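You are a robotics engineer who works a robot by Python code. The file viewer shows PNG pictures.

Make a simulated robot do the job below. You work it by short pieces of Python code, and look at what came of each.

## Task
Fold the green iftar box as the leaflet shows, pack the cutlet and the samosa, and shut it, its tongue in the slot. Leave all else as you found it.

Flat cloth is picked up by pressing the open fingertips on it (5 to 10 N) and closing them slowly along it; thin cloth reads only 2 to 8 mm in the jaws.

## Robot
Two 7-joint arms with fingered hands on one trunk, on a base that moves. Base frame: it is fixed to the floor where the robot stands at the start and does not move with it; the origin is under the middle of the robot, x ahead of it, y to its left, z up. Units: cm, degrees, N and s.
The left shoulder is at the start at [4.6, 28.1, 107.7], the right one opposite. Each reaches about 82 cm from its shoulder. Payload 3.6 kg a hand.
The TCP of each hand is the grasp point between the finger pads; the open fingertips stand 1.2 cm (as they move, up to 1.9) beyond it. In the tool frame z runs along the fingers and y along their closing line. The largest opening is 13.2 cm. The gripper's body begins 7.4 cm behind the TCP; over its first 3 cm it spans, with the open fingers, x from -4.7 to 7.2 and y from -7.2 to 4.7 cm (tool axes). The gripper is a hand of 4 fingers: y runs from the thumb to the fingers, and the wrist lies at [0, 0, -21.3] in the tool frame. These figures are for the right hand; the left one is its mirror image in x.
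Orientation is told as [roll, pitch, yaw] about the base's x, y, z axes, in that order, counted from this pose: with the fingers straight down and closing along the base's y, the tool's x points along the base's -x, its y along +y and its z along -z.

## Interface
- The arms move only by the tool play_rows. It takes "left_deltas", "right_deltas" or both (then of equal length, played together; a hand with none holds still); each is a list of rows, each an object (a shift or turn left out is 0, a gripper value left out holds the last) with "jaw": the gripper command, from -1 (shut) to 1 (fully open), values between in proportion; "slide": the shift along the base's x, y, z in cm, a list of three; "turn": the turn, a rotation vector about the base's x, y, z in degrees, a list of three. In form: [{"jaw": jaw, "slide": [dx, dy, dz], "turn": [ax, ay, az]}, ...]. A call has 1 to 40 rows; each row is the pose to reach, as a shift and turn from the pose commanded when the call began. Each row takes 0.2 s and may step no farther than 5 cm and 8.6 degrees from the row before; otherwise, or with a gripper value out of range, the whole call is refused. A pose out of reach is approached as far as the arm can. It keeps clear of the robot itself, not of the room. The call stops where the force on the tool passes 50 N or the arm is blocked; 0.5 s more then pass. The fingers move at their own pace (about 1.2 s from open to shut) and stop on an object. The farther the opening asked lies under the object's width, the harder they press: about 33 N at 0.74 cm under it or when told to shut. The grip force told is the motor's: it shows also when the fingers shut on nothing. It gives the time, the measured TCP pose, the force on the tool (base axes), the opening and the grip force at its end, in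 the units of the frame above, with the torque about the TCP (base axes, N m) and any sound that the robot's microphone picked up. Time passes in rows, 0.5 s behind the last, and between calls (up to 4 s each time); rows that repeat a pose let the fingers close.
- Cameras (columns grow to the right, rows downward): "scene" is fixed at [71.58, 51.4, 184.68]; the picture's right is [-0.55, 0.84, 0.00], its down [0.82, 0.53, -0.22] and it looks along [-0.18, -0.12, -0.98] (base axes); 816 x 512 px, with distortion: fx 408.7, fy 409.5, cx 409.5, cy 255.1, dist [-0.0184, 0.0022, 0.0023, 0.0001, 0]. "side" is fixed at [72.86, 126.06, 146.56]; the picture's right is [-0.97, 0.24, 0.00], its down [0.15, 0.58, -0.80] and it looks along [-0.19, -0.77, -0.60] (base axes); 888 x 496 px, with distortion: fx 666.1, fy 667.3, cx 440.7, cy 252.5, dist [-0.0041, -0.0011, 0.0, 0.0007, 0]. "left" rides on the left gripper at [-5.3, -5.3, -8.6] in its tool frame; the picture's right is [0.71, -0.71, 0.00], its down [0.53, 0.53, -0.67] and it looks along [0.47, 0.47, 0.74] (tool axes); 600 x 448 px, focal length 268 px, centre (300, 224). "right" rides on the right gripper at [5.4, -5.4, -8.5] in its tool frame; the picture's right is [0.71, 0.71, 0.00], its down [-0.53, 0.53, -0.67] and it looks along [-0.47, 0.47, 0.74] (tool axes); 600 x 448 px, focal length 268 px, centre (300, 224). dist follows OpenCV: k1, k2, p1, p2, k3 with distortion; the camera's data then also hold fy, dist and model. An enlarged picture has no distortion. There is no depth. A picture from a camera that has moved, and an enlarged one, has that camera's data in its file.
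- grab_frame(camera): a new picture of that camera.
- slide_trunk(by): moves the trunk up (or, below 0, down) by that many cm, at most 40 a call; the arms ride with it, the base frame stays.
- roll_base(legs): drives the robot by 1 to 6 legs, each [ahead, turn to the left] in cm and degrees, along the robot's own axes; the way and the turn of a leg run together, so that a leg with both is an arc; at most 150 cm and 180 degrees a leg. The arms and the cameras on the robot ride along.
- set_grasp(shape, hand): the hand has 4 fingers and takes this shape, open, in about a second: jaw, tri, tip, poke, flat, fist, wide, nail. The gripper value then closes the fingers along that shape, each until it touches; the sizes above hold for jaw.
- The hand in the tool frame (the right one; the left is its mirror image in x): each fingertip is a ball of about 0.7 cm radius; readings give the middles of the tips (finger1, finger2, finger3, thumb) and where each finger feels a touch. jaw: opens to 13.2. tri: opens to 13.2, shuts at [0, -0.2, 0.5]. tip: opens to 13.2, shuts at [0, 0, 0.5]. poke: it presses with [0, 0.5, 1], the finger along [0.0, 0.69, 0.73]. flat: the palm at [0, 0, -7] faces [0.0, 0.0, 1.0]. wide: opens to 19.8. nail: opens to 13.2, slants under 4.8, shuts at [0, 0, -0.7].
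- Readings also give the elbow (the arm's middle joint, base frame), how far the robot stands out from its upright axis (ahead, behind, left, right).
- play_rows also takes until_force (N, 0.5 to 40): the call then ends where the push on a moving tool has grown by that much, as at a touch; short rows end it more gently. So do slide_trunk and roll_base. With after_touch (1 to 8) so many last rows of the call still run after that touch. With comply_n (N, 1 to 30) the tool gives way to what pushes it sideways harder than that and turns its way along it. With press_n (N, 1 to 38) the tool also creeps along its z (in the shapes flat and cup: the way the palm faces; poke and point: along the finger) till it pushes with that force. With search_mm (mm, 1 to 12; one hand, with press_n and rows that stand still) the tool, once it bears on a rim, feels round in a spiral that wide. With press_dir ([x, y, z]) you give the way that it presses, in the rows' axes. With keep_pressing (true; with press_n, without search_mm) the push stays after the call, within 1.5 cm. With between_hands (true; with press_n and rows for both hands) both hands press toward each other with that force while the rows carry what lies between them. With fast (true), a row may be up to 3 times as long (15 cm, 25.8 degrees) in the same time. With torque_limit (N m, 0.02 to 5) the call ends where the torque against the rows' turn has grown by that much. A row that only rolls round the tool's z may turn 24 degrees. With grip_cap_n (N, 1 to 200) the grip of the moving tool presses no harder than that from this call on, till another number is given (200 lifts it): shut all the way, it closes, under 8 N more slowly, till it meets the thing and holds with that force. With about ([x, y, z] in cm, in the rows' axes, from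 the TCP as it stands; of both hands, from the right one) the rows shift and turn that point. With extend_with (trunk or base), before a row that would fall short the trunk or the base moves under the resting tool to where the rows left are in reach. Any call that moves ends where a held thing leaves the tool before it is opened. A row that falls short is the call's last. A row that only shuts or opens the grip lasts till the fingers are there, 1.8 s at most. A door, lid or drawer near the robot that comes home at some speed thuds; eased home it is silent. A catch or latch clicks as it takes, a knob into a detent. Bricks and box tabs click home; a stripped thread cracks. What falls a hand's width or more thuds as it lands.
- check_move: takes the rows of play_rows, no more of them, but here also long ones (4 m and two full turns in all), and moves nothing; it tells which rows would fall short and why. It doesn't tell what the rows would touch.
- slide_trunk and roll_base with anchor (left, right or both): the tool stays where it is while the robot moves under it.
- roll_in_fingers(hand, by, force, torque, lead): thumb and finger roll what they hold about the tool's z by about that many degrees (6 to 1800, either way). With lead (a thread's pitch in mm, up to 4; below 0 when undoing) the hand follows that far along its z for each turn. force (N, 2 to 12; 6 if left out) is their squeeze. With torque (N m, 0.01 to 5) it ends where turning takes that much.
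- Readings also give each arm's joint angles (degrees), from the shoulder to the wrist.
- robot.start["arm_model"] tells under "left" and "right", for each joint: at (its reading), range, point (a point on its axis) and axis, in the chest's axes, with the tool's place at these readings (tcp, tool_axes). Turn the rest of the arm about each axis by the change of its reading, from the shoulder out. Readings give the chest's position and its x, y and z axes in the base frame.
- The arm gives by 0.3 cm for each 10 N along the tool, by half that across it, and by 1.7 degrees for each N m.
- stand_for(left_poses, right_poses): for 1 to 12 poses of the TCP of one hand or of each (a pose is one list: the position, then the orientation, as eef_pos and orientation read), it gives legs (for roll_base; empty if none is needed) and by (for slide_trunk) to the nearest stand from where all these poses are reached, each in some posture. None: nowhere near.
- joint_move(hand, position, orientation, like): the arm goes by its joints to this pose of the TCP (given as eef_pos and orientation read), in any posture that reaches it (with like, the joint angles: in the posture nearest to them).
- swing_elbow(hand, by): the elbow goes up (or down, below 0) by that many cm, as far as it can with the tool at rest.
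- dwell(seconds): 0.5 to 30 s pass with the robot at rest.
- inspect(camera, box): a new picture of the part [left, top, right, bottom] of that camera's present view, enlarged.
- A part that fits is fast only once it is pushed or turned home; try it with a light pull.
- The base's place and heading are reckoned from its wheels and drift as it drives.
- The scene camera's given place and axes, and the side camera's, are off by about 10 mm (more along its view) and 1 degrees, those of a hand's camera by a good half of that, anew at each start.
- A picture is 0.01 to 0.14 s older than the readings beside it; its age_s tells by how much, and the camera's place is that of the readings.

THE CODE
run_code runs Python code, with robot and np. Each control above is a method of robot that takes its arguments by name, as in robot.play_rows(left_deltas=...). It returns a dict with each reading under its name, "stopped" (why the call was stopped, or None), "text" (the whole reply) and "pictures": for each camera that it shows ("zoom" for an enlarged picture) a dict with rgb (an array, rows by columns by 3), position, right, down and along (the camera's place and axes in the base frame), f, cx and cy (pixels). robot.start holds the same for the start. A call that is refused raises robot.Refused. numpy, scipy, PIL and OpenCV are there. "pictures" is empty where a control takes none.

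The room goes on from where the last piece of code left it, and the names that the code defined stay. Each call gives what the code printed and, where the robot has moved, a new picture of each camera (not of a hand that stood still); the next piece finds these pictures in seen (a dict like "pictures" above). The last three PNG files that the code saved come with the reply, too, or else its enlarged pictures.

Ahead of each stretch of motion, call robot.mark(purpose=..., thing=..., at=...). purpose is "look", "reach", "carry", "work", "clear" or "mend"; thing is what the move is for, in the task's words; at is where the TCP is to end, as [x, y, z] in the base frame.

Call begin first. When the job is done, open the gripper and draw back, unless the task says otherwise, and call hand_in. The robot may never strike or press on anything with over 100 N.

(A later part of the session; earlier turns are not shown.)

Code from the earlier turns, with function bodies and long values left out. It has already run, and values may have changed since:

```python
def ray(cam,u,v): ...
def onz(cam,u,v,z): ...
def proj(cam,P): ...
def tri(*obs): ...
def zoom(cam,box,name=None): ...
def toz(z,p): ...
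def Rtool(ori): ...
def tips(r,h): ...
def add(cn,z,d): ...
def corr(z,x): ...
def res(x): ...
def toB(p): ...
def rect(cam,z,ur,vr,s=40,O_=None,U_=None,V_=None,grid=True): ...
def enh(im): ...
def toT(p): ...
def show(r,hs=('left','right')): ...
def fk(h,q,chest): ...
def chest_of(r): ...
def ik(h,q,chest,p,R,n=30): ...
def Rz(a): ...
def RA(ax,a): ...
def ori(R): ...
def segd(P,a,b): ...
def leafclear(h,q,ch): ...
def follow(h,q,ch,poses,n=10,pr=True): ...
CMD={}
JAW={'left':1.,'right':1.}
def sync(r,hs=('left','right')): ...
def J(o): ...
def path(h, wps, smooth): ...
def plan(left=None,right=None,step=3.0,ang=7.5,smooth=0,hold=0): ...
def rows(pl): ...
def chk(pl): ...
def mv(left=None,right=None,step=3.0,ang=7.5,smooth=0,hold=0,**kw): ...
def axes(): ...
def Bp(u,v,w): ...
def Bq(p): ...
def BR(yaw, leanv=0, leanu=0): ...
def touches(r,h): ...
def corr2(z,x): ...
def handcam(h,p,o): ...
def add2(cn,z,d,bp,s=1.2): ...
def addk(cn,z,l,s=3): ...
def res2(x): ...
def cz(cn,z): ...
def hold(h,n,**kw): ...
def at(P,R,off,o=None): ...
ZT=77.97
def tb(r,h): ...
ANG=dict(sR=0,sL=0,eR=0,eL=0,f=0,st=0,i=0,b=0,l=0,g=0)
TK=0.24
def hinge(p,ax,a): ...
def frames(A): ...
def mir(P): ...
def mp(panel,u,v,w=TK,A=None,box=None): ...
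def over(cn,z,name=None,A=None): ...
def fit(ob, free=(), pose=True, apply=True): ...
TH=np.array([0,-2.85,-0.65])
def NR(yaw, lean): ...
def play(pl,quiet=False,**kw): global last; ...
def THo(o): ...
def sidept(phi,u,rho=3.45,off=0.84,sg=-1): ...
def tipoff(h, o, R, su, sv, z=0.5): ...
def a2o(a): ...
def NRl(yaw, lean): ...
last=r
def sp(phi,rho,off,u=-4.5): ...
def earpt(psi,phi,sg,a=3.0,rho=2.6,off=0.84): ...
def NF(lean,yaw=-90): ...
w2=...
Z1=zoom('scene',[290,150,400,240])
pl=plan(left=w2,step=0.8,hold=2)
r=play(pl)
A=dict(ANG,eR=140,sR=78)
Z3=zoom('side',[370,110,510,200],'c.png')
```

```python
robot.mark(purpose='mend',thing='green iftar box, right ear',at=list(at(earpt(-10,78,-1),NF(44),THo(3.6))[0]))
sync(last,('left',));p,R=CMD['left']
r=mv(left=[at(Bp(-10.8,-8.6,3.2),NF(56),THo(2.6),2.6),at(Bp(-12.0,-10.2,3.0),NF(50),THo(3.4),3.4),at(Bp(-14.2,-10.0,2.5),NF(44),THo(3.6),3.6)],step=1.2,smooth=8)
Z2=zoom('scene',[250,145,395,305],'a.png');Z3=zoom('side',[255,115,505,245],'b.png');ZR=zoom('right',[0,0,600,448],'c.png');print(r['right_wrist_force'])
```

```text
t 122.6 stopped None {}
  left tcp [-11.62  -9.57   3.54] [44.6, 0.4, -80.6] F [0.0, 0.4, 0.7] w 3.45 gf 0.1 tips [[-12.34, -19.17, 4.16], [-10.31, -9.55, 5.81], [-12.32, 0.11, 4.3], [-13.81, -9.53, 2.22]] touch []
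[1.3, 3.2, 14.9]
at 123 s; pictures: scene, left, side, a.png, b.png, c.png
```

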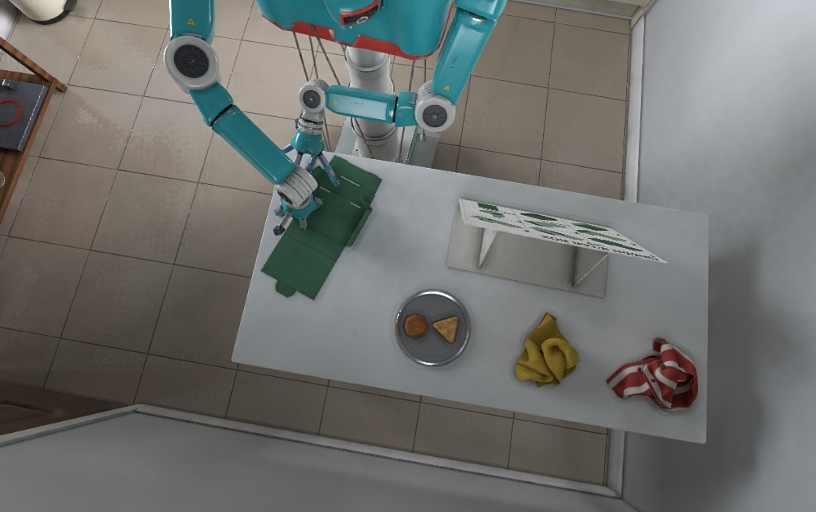

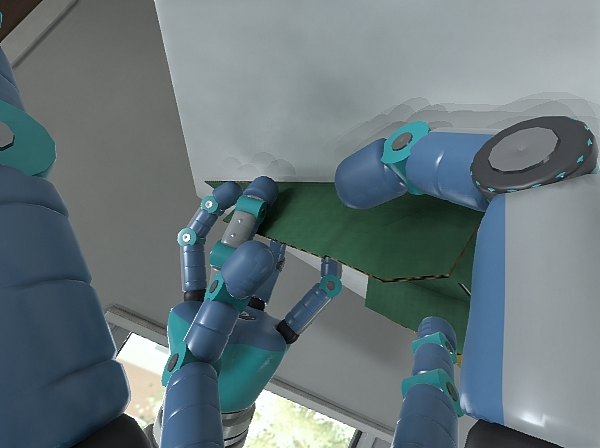

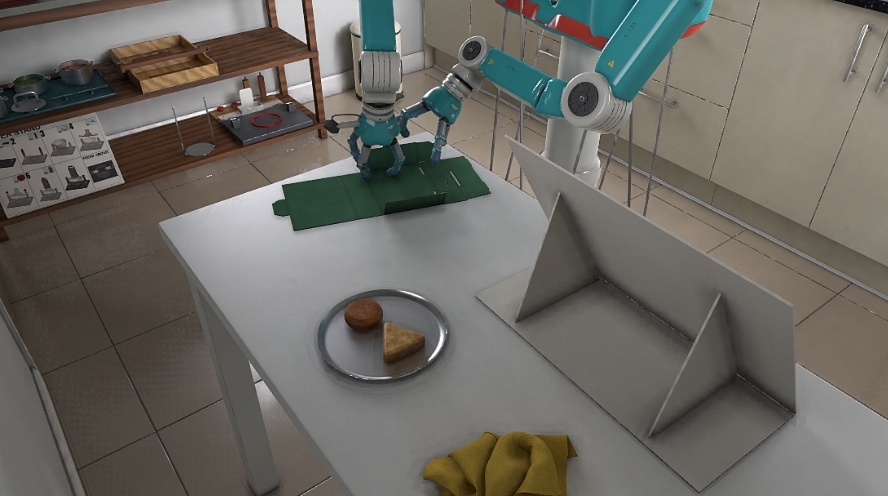

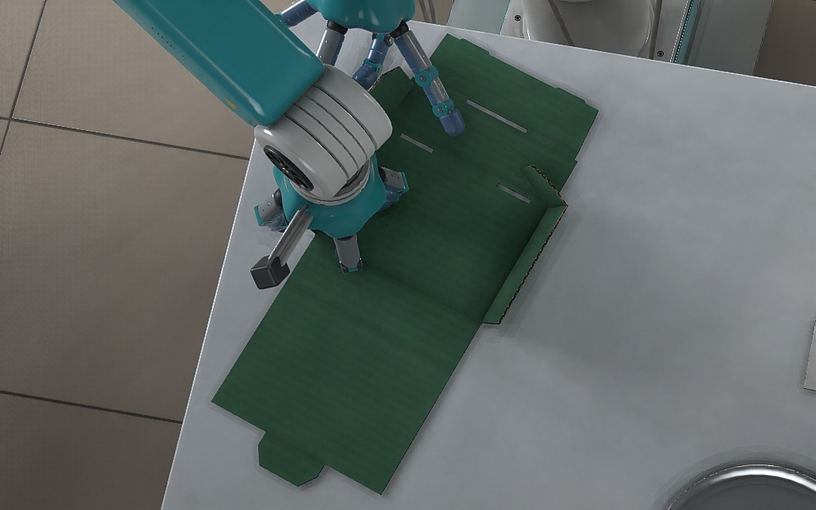

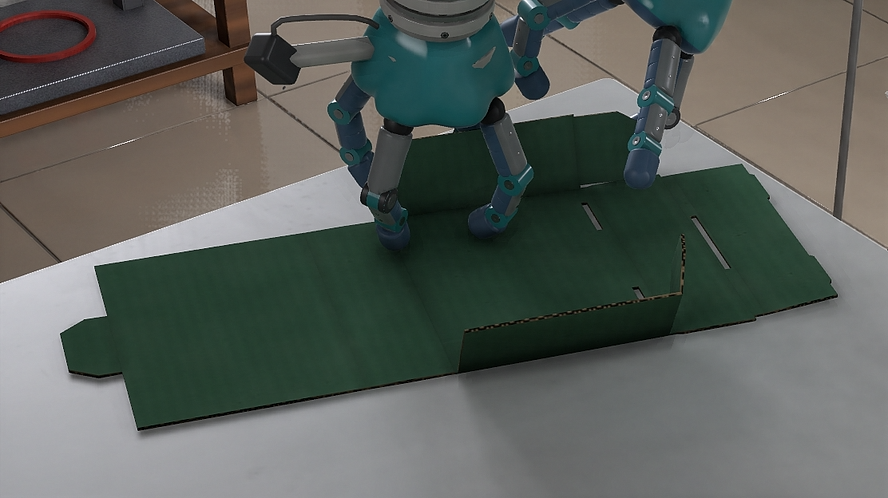

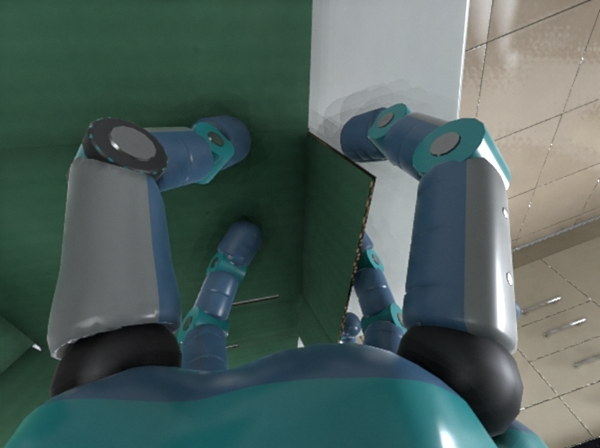

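```python
ANG.update(eR=8,eL=66,sL=59,sR=73)
fit([('scene',Z2,dict(iR=(446,34),iL=(599,111),bRb=(314,233),lR=(211,402),lL=(383,495),slL1=(498,183),ts1=(469,100),slR1=(402,134),sLf=(567,205),sLb=(499,324),eRb=(398,67))),('right',ZR,dict(bRb=(308,133),sRb=(371,178))),
 ('side',Z3,dict(lR=(95,266),lL=(137,429),iL=(836,295),iR=(741,164),sRf=(573,115),sLb=(465,329),sLf=(681,292),eLb=(683,234),eRa=(617,112)))],free=('sR','sL','eR','eL'))
r=last
for h in('left','right'): print(h,Bq(tips(r,h)).round(2).tolist(),tb(r,h),r[h+'_wrist_force'])
over('scene',Z2,'a.png');over('side',Z3,'b.png');
```

```text
pose [58.92 16.39] 4.13 {'sR': 72.9, 'sL': 59.2, 'eR': 7.3, 'eL': 69.4} res [ 0.09  0.01 -0.09  0.01  0.07  0.13  0.06 -0.02 -0.16 -0.03 -0.01  0.01
 -0.18 -0.12 -0.05 -0.1  -0.03 -0.01 -0.11 -0.04  0.05 -0.06 -0.07 -0.02
 -0.03  0.06 -0.06  0.08  0.03  0.03  0.05  0.11  0.    0.13 -0.04 -0.06
 -0.03  0.12  0.04  0.03 -0.01  0.08 -0.04 -0.09]
left [[-11.01, -20.55, 4.16], [-9.9, -10.78, 5.81], [-12.8, -1.36, 4.3], [-13.38, -11.1, 2.22]] [] [0.0, 0.4, 0.7]
right [[0.22, -9.67, 2.21], [-4.51, -9.64, 1.88], [-4.65, -5.01, 0.93], [0.04, -5.0, 1.14]] [None, None, [-4.32, -4.84, 0.13], None] [1.3, 3.2, 14.9]
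at 123 s; pictures: a.png, b.png
```

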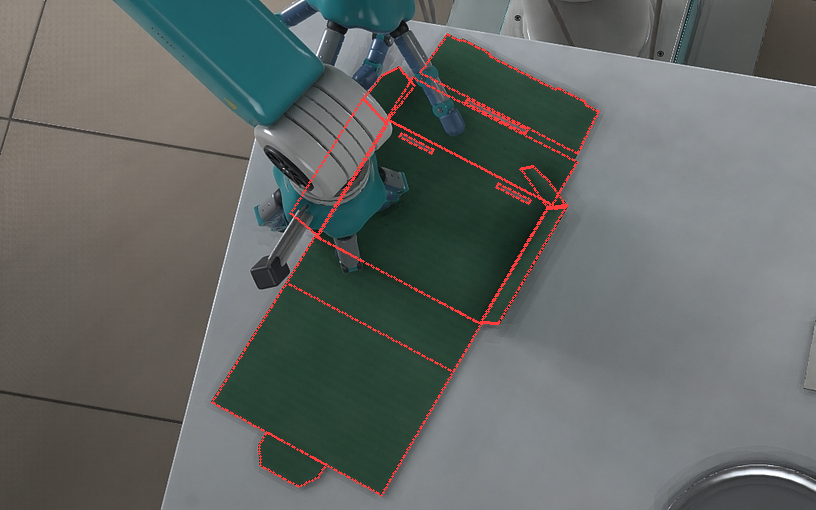

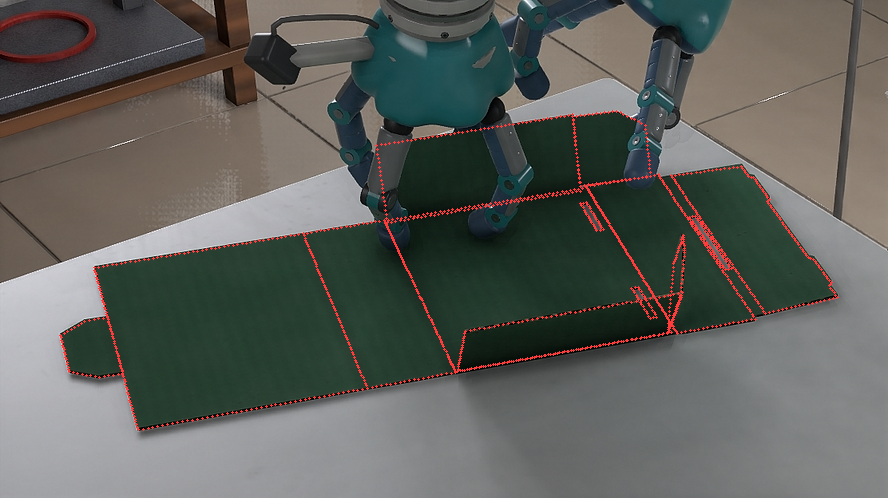

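```python
U,V=axes()
robot.mark(purpose='work',thing='green iftar box, right ear',at=list(at(earpt(142,70,-1),NF(58),THo(2.1))[0]))
r=mv(left=[at(earpt(-2,73,-1,3.1,2.6),NF(44),THo(3.6),3.6)],step=0.8)
w2=[at(earpt(psi,phi,-1,a,2.55),NF(ln),THo(o),o) for psi,phi,a,ln,o in[(25,77,3.1,44,3.6),(45,78,3.1,46,3.6),(65,77,3.0,48,3.6),(85,75,2.9,51,3.2),(105,72,2.8,54,2.7),(122,71,2.7,57,2.2),(134,70,2.7,58,2.1),(143,70,2.7,58,2.1)]]
r=mv(left=w2,step=0.5,until_force=3.5,hold=1);print(r['right_wrist_force'],tb(r,'right'))
A=dict(ANG,eR=140,sR=70);Z3=zoom('side',[370,110,510,200],'c.png');over('side',Z3,'b.png',A);
```

```text
t 123.8 stopped None {}
  left tcp [-12.22  -9.61   3.48] [44.0, 0.2, -86.0] F [-0.5, -0.1, -0.2] w 3.45 gf 0.0 tips [[-12.94, -19.21, 4.14], [-10.89, -9.58, 5.73], [-12.91, 0.07, 4.21], [-14.43, -9.58, 2.18]] touch []
t 127.5 stopped None {}
  left tcp [-8.35 -6.9   4.67] [57.7, -0.2, -85.8] F [0.6, 0.6, 0.0] w 1.97 gf 0.0 tips [[-9.18, -16.5, 5.21], [-8.04, -6.86, 6.42], [-9.1, 2.71, 5.07], [-9.82, -6.86, 3.46]] touch [None, None, None, [-8.93, -7.29, 3.4]]
[0.6, 3.8, 16.0] [None, None, [-4.24, -4.99, 0.32], None]
at 128 s; pictures: scene, left, side, c.png, b.png
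```

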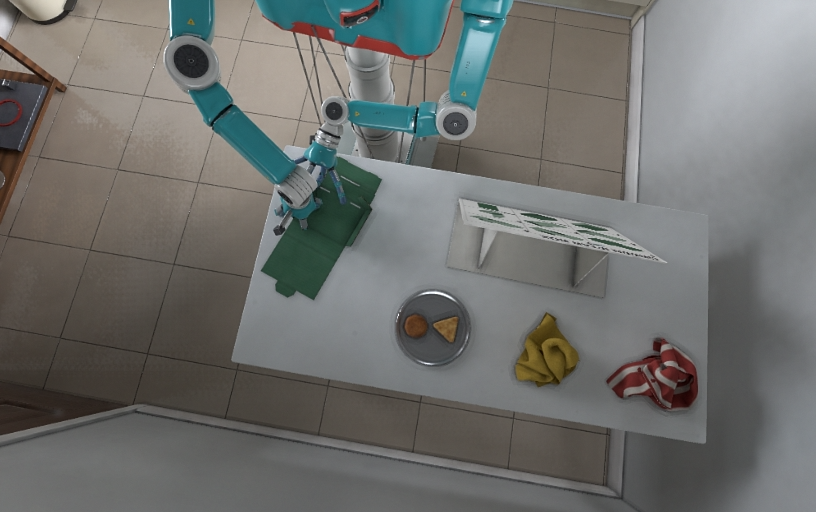

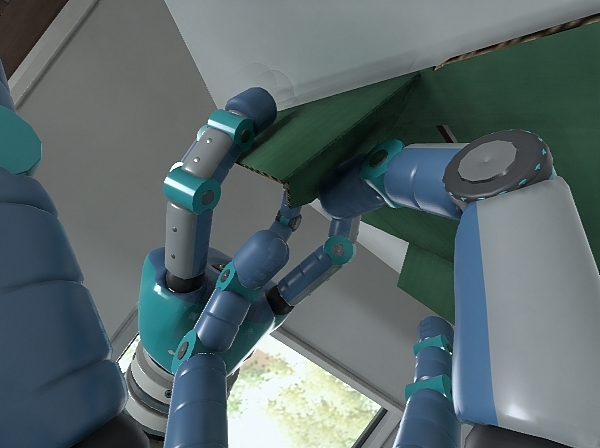

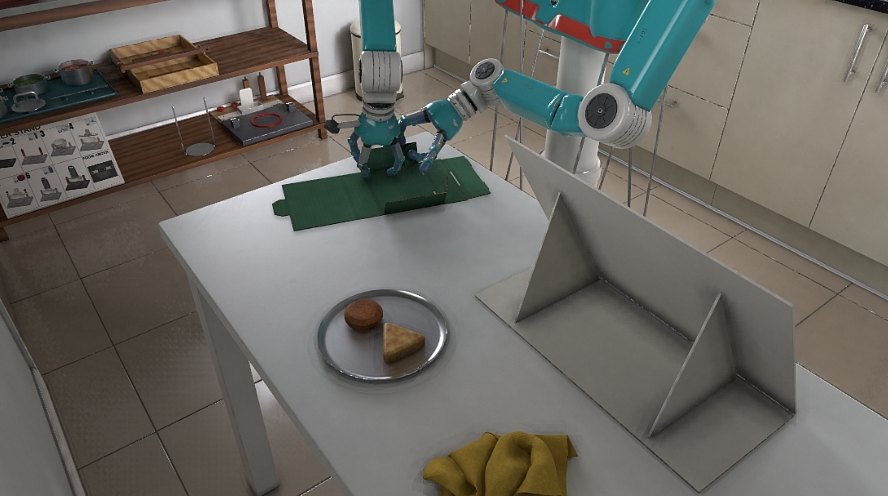

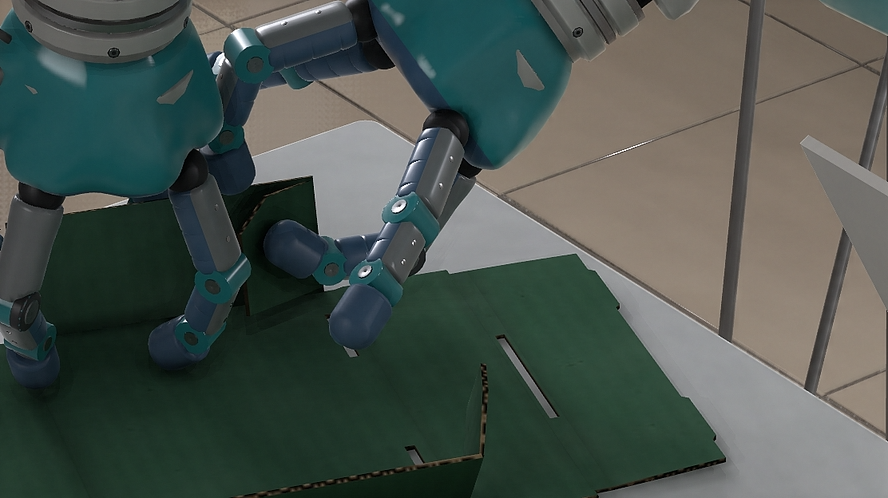

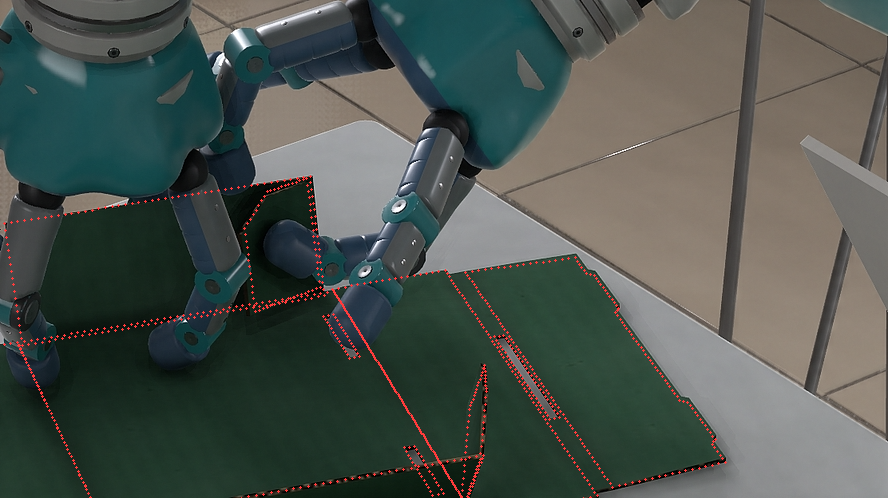

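```python
R=NRl(-70,12)
robot.mark(purpose='reach',thing='green iftar box, front wall',at=list(at(Bp(-21.8,-1.8,0.8),R,TH)[0]))
w=[at(Bp(-11.9,-5.9,3.7),NF(56),THo(2.3),2.3),at(Bp(-15,-4.6,4.0),NF(42),THo(3),3),at(Bp(-21.5,-2.2,3.2),NRl(-74,16),TH,4.4),at(Bp(-22.4,-1.8,1.4),R,TH,4.4)]
pl=plan(left=w,step=1.8,smooth=8);chk(pl)
print(robot.check_move(**rows(plan(left=w+[at(Bp(-20.5,-1.8,3.5),RA(-V,20)@R,TH)],step=2.5)))['text'][:300])
r=play(pl);print(r['left_joint angles'])
ANG.update(eR=69,sR=72);Z1=zoom('scene',[290,140,400,240]);over('scene',Z1,'a.png');over('left',zoom('left',[0,0,600,448]),'b.png');
```

```text
rows 9 every row is in reach
left fingertips at the last pose, as now bent (base frame): [[36.8, 3.1, 80.1], [41.1, 11.8, 80.3], [42.1, 21.5, 80.2], [37.8, 12.8, 79.5]]
left model q [ 32.  16. -68. 104.  26. -89.  46.] elb [20. 38. 99.] leaf [20.  20.  32.1] err 0.0
every row is in reach
left fingertips at the last pose, as now bent (base frame): [[38.4, 3.2, 81.9], [42.3, 11.9, 83.8], [43.3, 21.6, 84.2], [39.6, 12.9, 81.9]]
t 129.7 stopped None {}
  left tcp [-19.59  -2.75   1.16] [12.2, 0.2, -105.8] F [-0.3, -0.3, 0.4] w 4.22 gf 0.1 tips [[-23.08, -11.7, 2.08], [-17.11, -3.65, 2.38], [-16.51, 6.35, 2.02], [-22.44, -1.78, 1.22]] touch []
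[32.5, 16.8, -68.8, 104.7, 26.5, -88.8, 47.1]
at 130 s; pictures: scene, left, side, a.png, b.png
```

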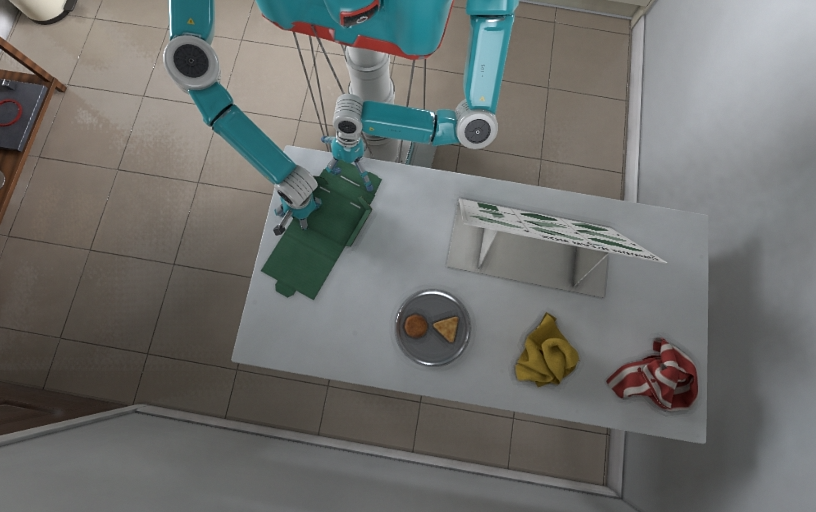

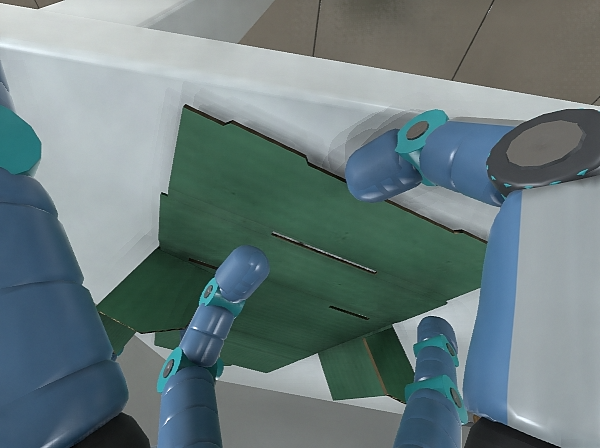

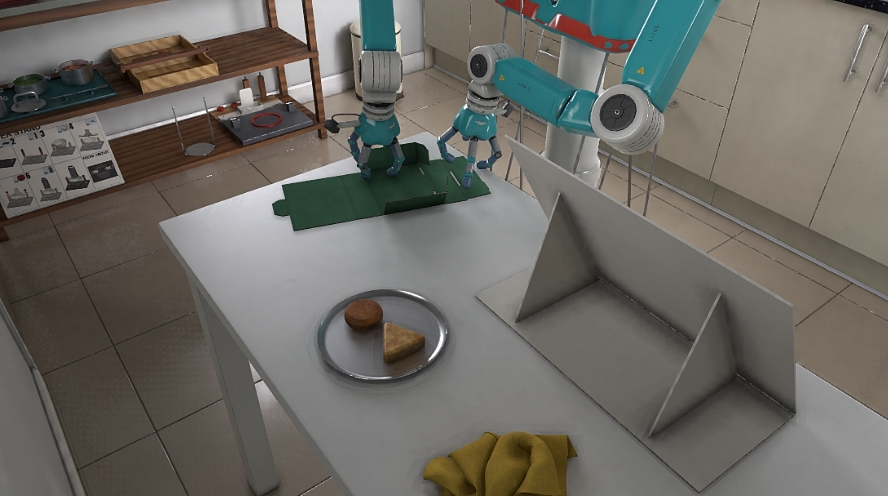

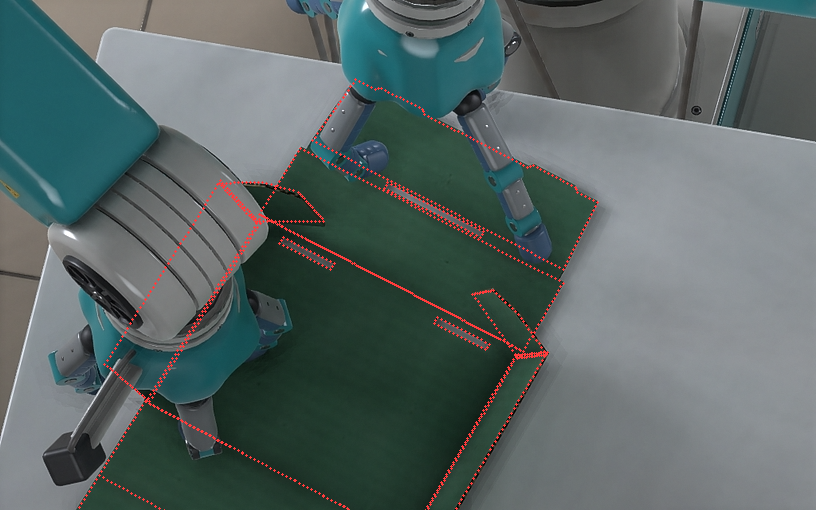

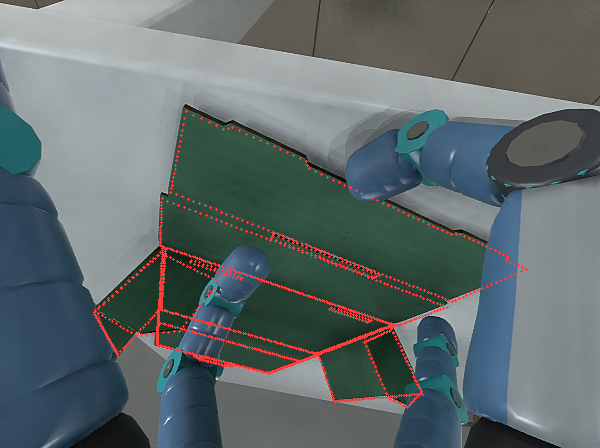

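```python
p,R=CMD['left'];r=mv(left=[(p+[0,0,-1.0],R)],step=0.14,until_force=1.5)
p,R=CMD['left'];r=mv(left=[(p+U*1.4,R)],step=0.15,until_force=5)
robot.mark(purpose='work',thing='green iftar box, front wall',at=list(Bp(-18.5,-2.5,4.7)))
p,R=CMD['left'];NLf=np.array([0.3,-2.5,0.1]);c=p+R@NLf;print(Bq(c))
ps=[]
for a,dl in[(0,0),(0,0),(0,0),(0.5,0),(1,0),(1.5,0),(2.5,1),(4,2),(6,4),(8.5,7),(11.5,10),(15,13),(19,16),(23,18),(27,20),(31,21),(35,21),(39,21),(42,21)]:
    Rn=RA(-V,dl)@R;a=np.radians(a)
    ps.append((c+U*4.6*(1-np.cos(a))+[0,0,4.6*np.sin(a)]-Rn@NLf,Rn,JAW['left']))
r=play({'left':ps},press_n=6,press_dir=list(U*np.cos(.3)+[0,0,-np.sin(.3)]));print(r['right_wrist_force'],r.get('left_touch'))
Z3=zoom('side',[400,130,520,215],'b.png')
```

```text
t 131.8 stopped stopped in row 8 (left hand): the force on the tool changed by as much as was asked; the commanded pose now lies on the row's line, as far along as the tool got {}
  left tcp [-19.62  -2.67   0.58] [12.2, 0.2, -105.8] F [-0.2, -0.9, 0.7] w 4.25 gf 0.1 tips [[-23.11, -11.62, 1.5], [-17.14, -3.58, 1.8], [-16.53, 6.43, 1.44], [-22.3, -1.71, 0.62]] touch [None, None, None, [-22.59, -1.75, 0.04]]
t 134.1 stopped stopped in row 9 (left hand): the force on the tool changed by as much as was asked; the commanded pose now lies on the row's line, as far along as the tool got {}
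  left tcp [-18.78  -2.66   0.54] [11.7, 0.0, -105.9] F [-3.5, 1.5, 2.9] w 4.61 gf 0.0 tips [[-22.27, -11.61, 1.5], [-16.28, -3.57, 1.73], [-15.67, 6.43, 1.37], [-21.54, -1.62, 0.56]] touch [None, None, None, [-21.37, -1.67, 0.06]]
[-20.89405477  -1.58143569  -0.16135199]
t 138.4 stopped None {}
  left tcp [-17.8   -2.73   4.3 ] [31.9, 7.1, -104.6] F [-4.9, 1.1, 1.8] w 4.18 gf 0.1 tips [[-21.4, -11.67, 3.93], [-15.91, -3.63, 6.32], [-15.21, 6.37, 6.19], [-20.33, -1.82, 3.51]] touch [None, None, None, [-19.71, -1.72, 3.42]]
[3.8, 1.2, 16.6] [None, None, None, [0.23, -2.3, -0.35]]
at 138 s; pictures: scene, left, side, b.png
```

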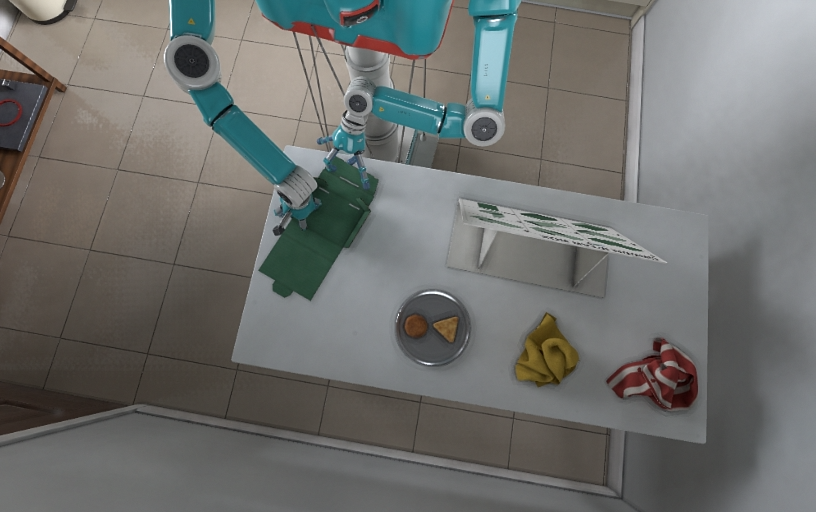

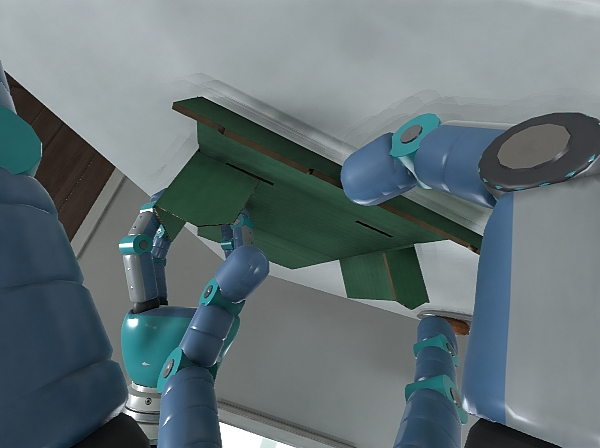

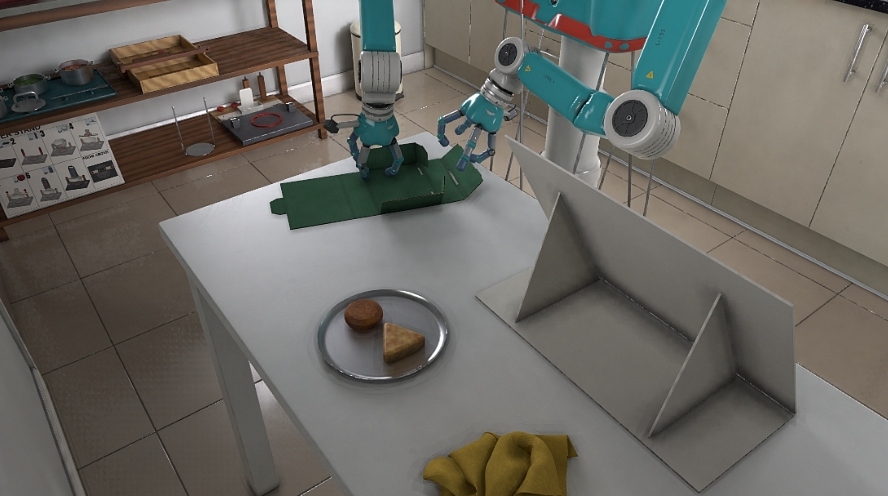

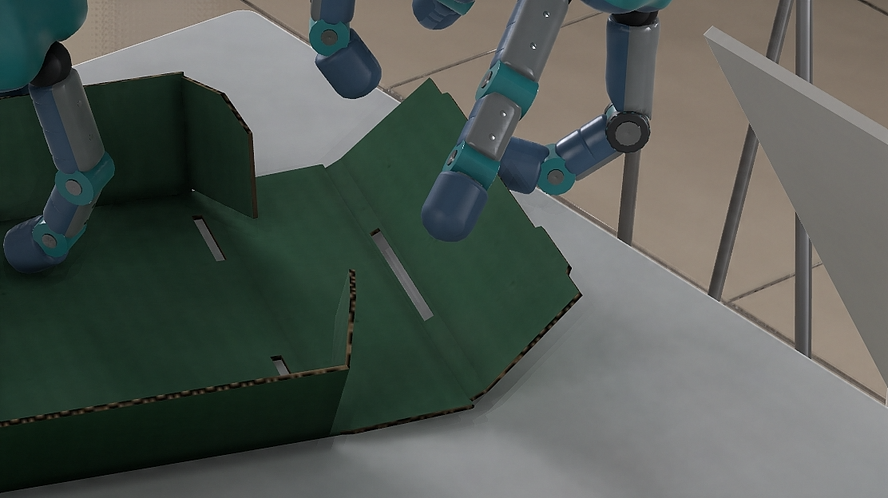

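```python
Z2=zoom('scene',[250,145,395,305],'a.png');Z4=zoom('side',[255,115,505,245],'b.png')
```

```text
at 138 s; pictures: a.png, b.png
```

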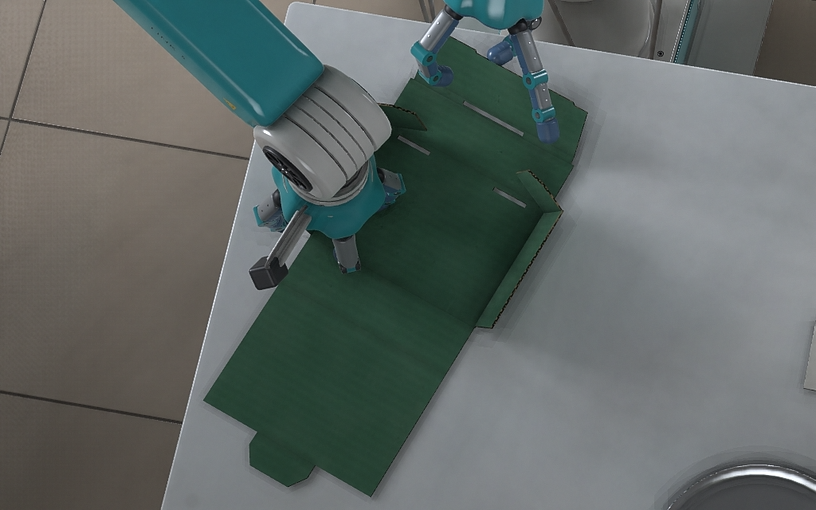

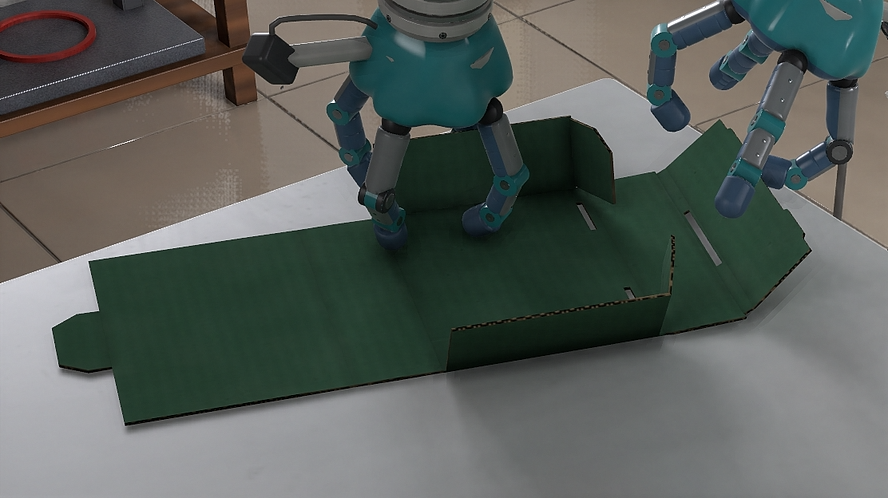

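```python
ANG.update(f=3,st=22,i=20)
fit([('scene',Z2,dict(iL=(588,113),fL=(574,166),bRb=(309,234),lR=(203,400),lL=(372,497),slL1=(495,187),ts1=(465,101),slR1=(399,136),sLf=(563,211),sLb=(493,328))),
 ('side',Z4,dict(lR=(89,262),lL=(125,423),iL=(810,249),iR=(721,120),fL=(745,317),fR=(654,172),sRf=(569,116),sLb=(452,328),sLf=(670,294)))],free=('sR','sL','f','st','i'))
U,V=axes();r=last
for h in('left','right'): print(h,Bq(tips(r,h)).round(2).tolist(),tb(r,h),r[h+'_wrist_force'])
def ip(t1,t2,t3,v,rho,off=0.84): return mp('i',-16.93-rho,v,TK/2-off,A=dict(ANG,f=t1,st=t2,i=t3))
print(Bq(ip(ANG['f'],ANG['st'],ANG['i'],-1.8,4.8,0.55)))
v0=Bq(tips(r,'left'))[3,1];R0=CMD['left'][1]
w=[]
for t1,t2,t3,v,rho,off,ln,o in[(12,25,22,v0,4.6,0.66,34,4.4),(25,26,23,v0+0.5,4.2,0.8,35,4.4),(40,27,24,v0+1.8,3.8,0.84,36,4.0),(55,29,25,v0+3.6,3.5,0.84,38,3.5),(70,31,27,v0+5.5,3.5,0.84,40,3.0),(80,33,29,5,3.5,0.84,40,2.6),(88,35,30,5.5,3.5,0.84,40,2.6)]:
    w.append(at(ip(t1,t2,t3,v,rho,off),NRl(-70,ln),THo(o),o));print(Bq(ip(t1,t2,t3,v,rho,off)).round(1))
pl=plan(left=w,step=0.6,hold=1);chk(pl)
```

```text
pose [59.3  16.13] 2.91 {'sR': 75.6, 'sL': 59.0, 'f': 3.3, 'st': 26.0, 'i': 10.9} res [-0.05  0.03 -0.02  0.    0.15  0.08  0.08  0.02 -0.1  -0.02 -0.02  0.01
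 -0.08 -0.01  0.05 -0.1  -0.02 -0.02 -0.16  0.02 -0.01  0.01 -0.01  0.07
  0.02  0.08 -0.04  0.    0.03 -0.02  0.03 -0.03  0.06 -0.07 -0.02  0.13
  0.03  0.02]
left [[-21.52, -11.84, 3.93], [-16.2, -3.69, 6.32], [-15.71, 6.33, 6.19], [-20.66, -1.97, 3.51]] [None, None, None, [-20.04, -1.85, 3.42]] [-4.9, 1.1, 1.8]
right [[0.13, -9.31, 2.23], [-4.5, -9.52, 1.9], [-4.63, -4.95, 1.02], [-0.04, -4.79, 1.17]] [None, None, [-4.26, -4.8, 0.28], None] [3.8, 1.2, 16.6]
[-20.85049499  -1.8          3.43022984]
[-19.6  -2.    5.1]
[-18.2  -1.5   6.4]
[-16.2  -0.2   7.4]
[-14.1   1.6   8. ]
[-11.7   3.5   8.2]
[-10.1   5.    7.9]
[-8.9  5.5  7.5]
rows 28 every row is in reach
left fingertips at the last pose, as now bent (base frame): [[48.8, 11.6, 86.9], [53.9, 20.1, 88.6], [54.4, 30.0, 86.9], [49.7, 21.4, 85.0]]
left model q [ 36.  33. -62. 107.  21. -61.  43.] elb [ 20.  47. 104.] leaf [20.  17.  23.2] err 0.01
at 138 s; pictures: scene, side
```

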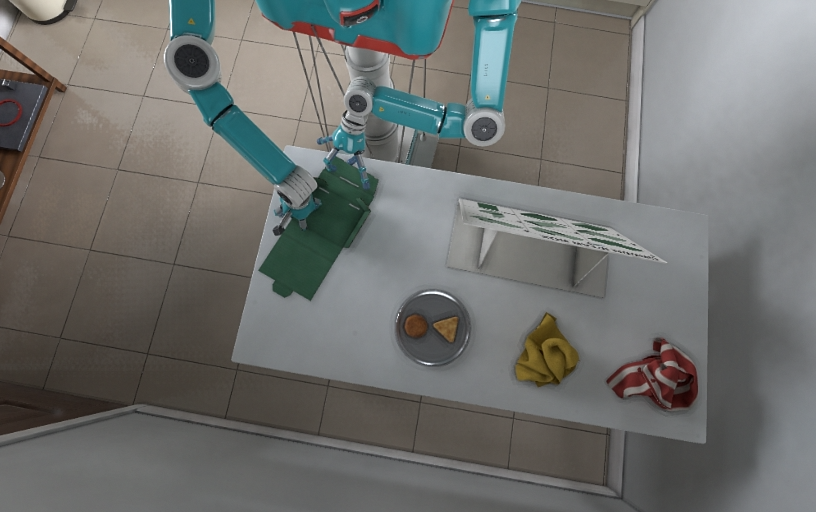

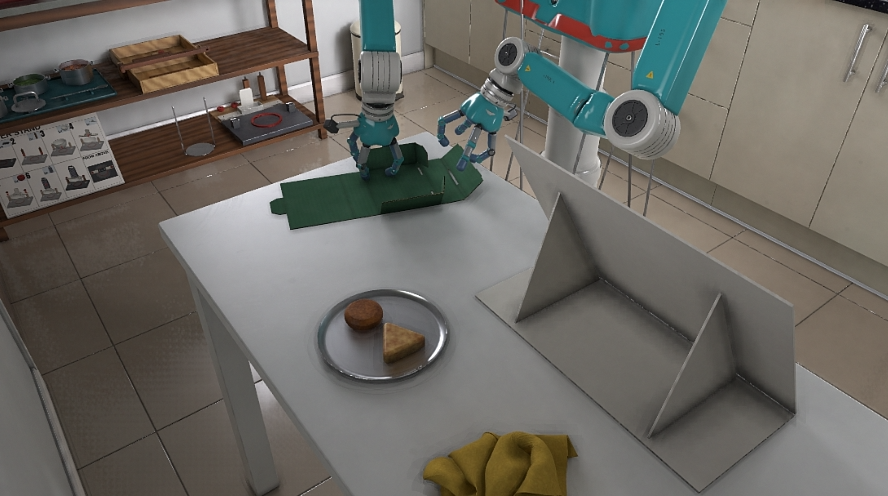

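```python
w=[]
for t1,t2,t3,v,rho,off,ln,o in[(12,28,16,v0,4.5,0.68,34,4.4),(25,30,18,v0,4.0,0.82,35,4.4),(40,31,20,v0+0.8,3.4,0.84,36,4.0),(55,32,22,v0+3,3.0,0.84,38,3.5),(70,34,24,v0+5.5,2.7,0.84,40,3.0),(81,36,26,5,2.6,0.84,40,2.6),(89,38,28,5.3,2.6,0.84,40,2.6)]:
    w.append(at(ip(t1,t2,t3,v,rho,off),NRl(-70,ln),THo(o),o))
r=mv(left=w,step=0.7,hold=1);print(r['right_wrist_force'])
A=dict(ANG,f=88,st=38,i=28,eR=90,eL=90);Z3=zoom('side',[380,120,520,215],'b.png');over('side',Z3,'a.png',A);Z1=zoom('scene',[290,150,400,240],'c.png')
```

```text
t 143.7 stopped None {}
  left tcp [-7.46  4.62  7.75] [40.1, 0.1, -107.3] F [-0.9, 0.3, 0.5] w 2.68 gf 0.1 tips [[-11.2, -4.03, 8.29], [-6.44, 4.27, 9.6], [-4.73, 13.84, 8.54], [-9.17, 5.31, 6.89]] touch [None, None, None, [-8.53, 5.37, 6.68]]
[3.4, -0.3, 17.1]
at 144 s; pictures: scene, left, side, b.png, a.png, c.png
```

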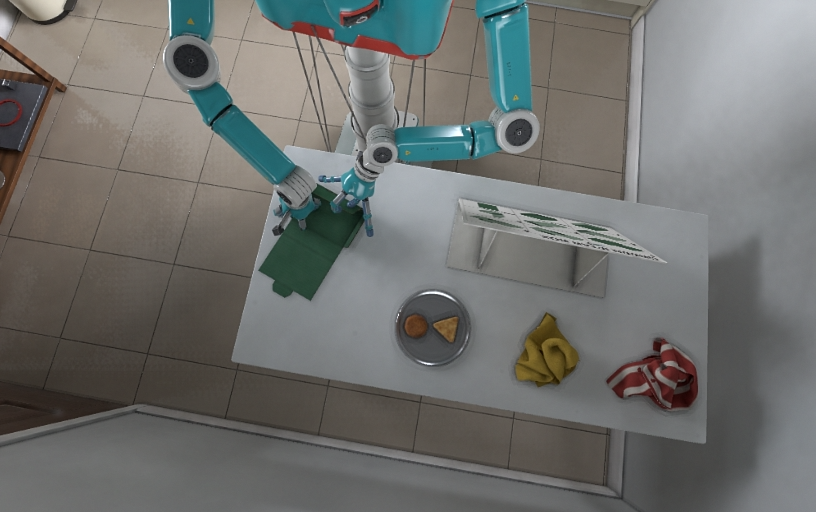

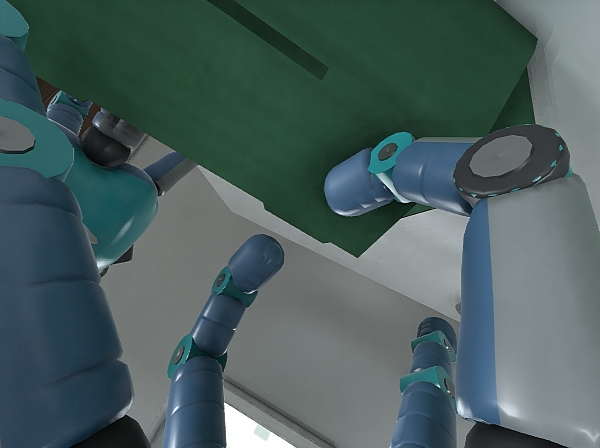

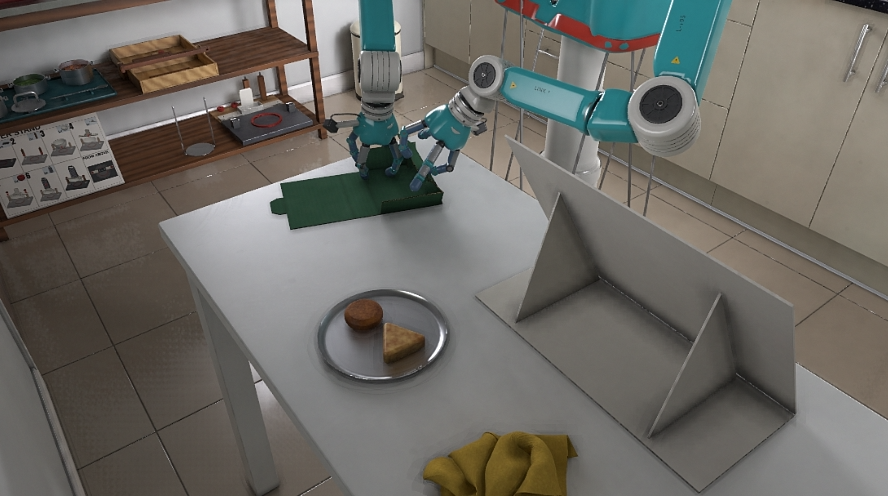

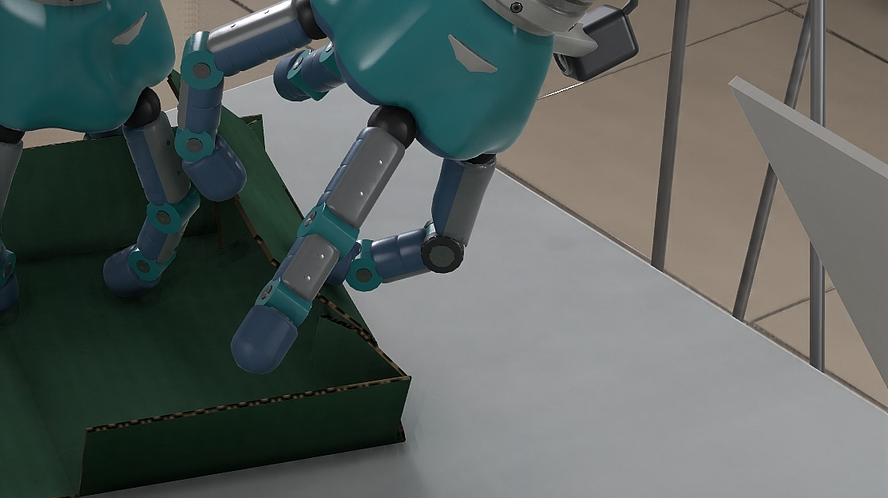

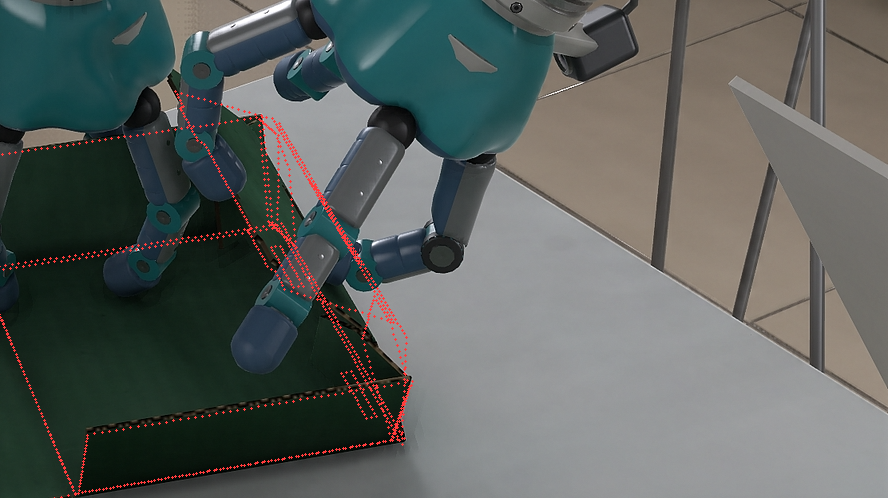

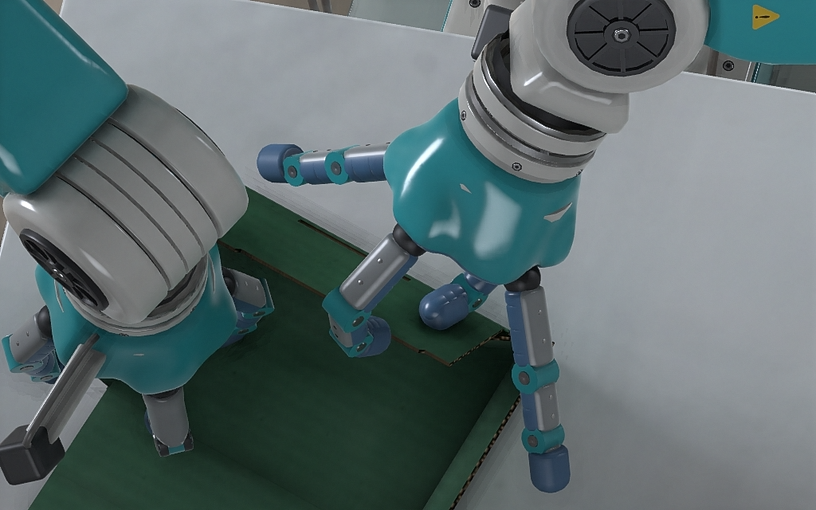

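```python
print('knuckle disc',Bq(tri((cz('scene',Z1),258,300),(cz('side',Z3),163,217))[0]).round(2),[Bq(onz(cz('scene',Z1),*p,ZT+5)).round(1) for p in[(267,279),(273,311)]])
fit([('scene',Z1,dict(iL=(450,365),tL2=(423,353))),('side',Z3,dict(fL=(377,345)))],free=('f','st'),pose=False,apply=False)
robot.mark(purpose='clear',thing='green iftar box, front wall',at=list(Bp(-20.5,7,10)))
w=[at(Bp(-12.5,5.5,7.9),NRl(-70,38),THo(2.6),2.6),at(Bp(-16.5,5.8,7.8),NRl(-64,34),THo(2.6),2.6),at(Bp(-19.5,6.3,7.8),NRl(-55,30),THo(2.6),2.6),(Bp(-20.8,7.5,10.2),BR(-135,12,-22),2.6)]
r=mv(left=w,step=1.5,smooth=8)
Z3=zoom('side',[380,120,520,215],'b.png');Z1=zoom('scene',[290,150,400,240],'c.png')
```

```text
knuckle disc [-6.2  -2.77  4.38] [array([-7.4, -2.7,  5. ]), array([-6.2, -1.6,  5. ])]
pose [59.3  16.13] 2.91 {'f': 101.7, 'st': 24.3} res [ 0.02  0.03 -0.18 -0.06 -0.   -0.04]
t 146.2 stopped None {}
  left tcp [-20.87   7.62  10.19] [24.1, 6.9, -130.3] F [-0.3, -0.2, 0.2] w 2.58 gf 0.1 tips [[-27.58, 0.99, 9.73], [-19.85, 6.46, 11.66], [-14.71, 14.75, 12.25], [-22.31, 8.88, 9.92]] touch []
at 146 s; pictures: scene, left, side, b.png, c.png
```

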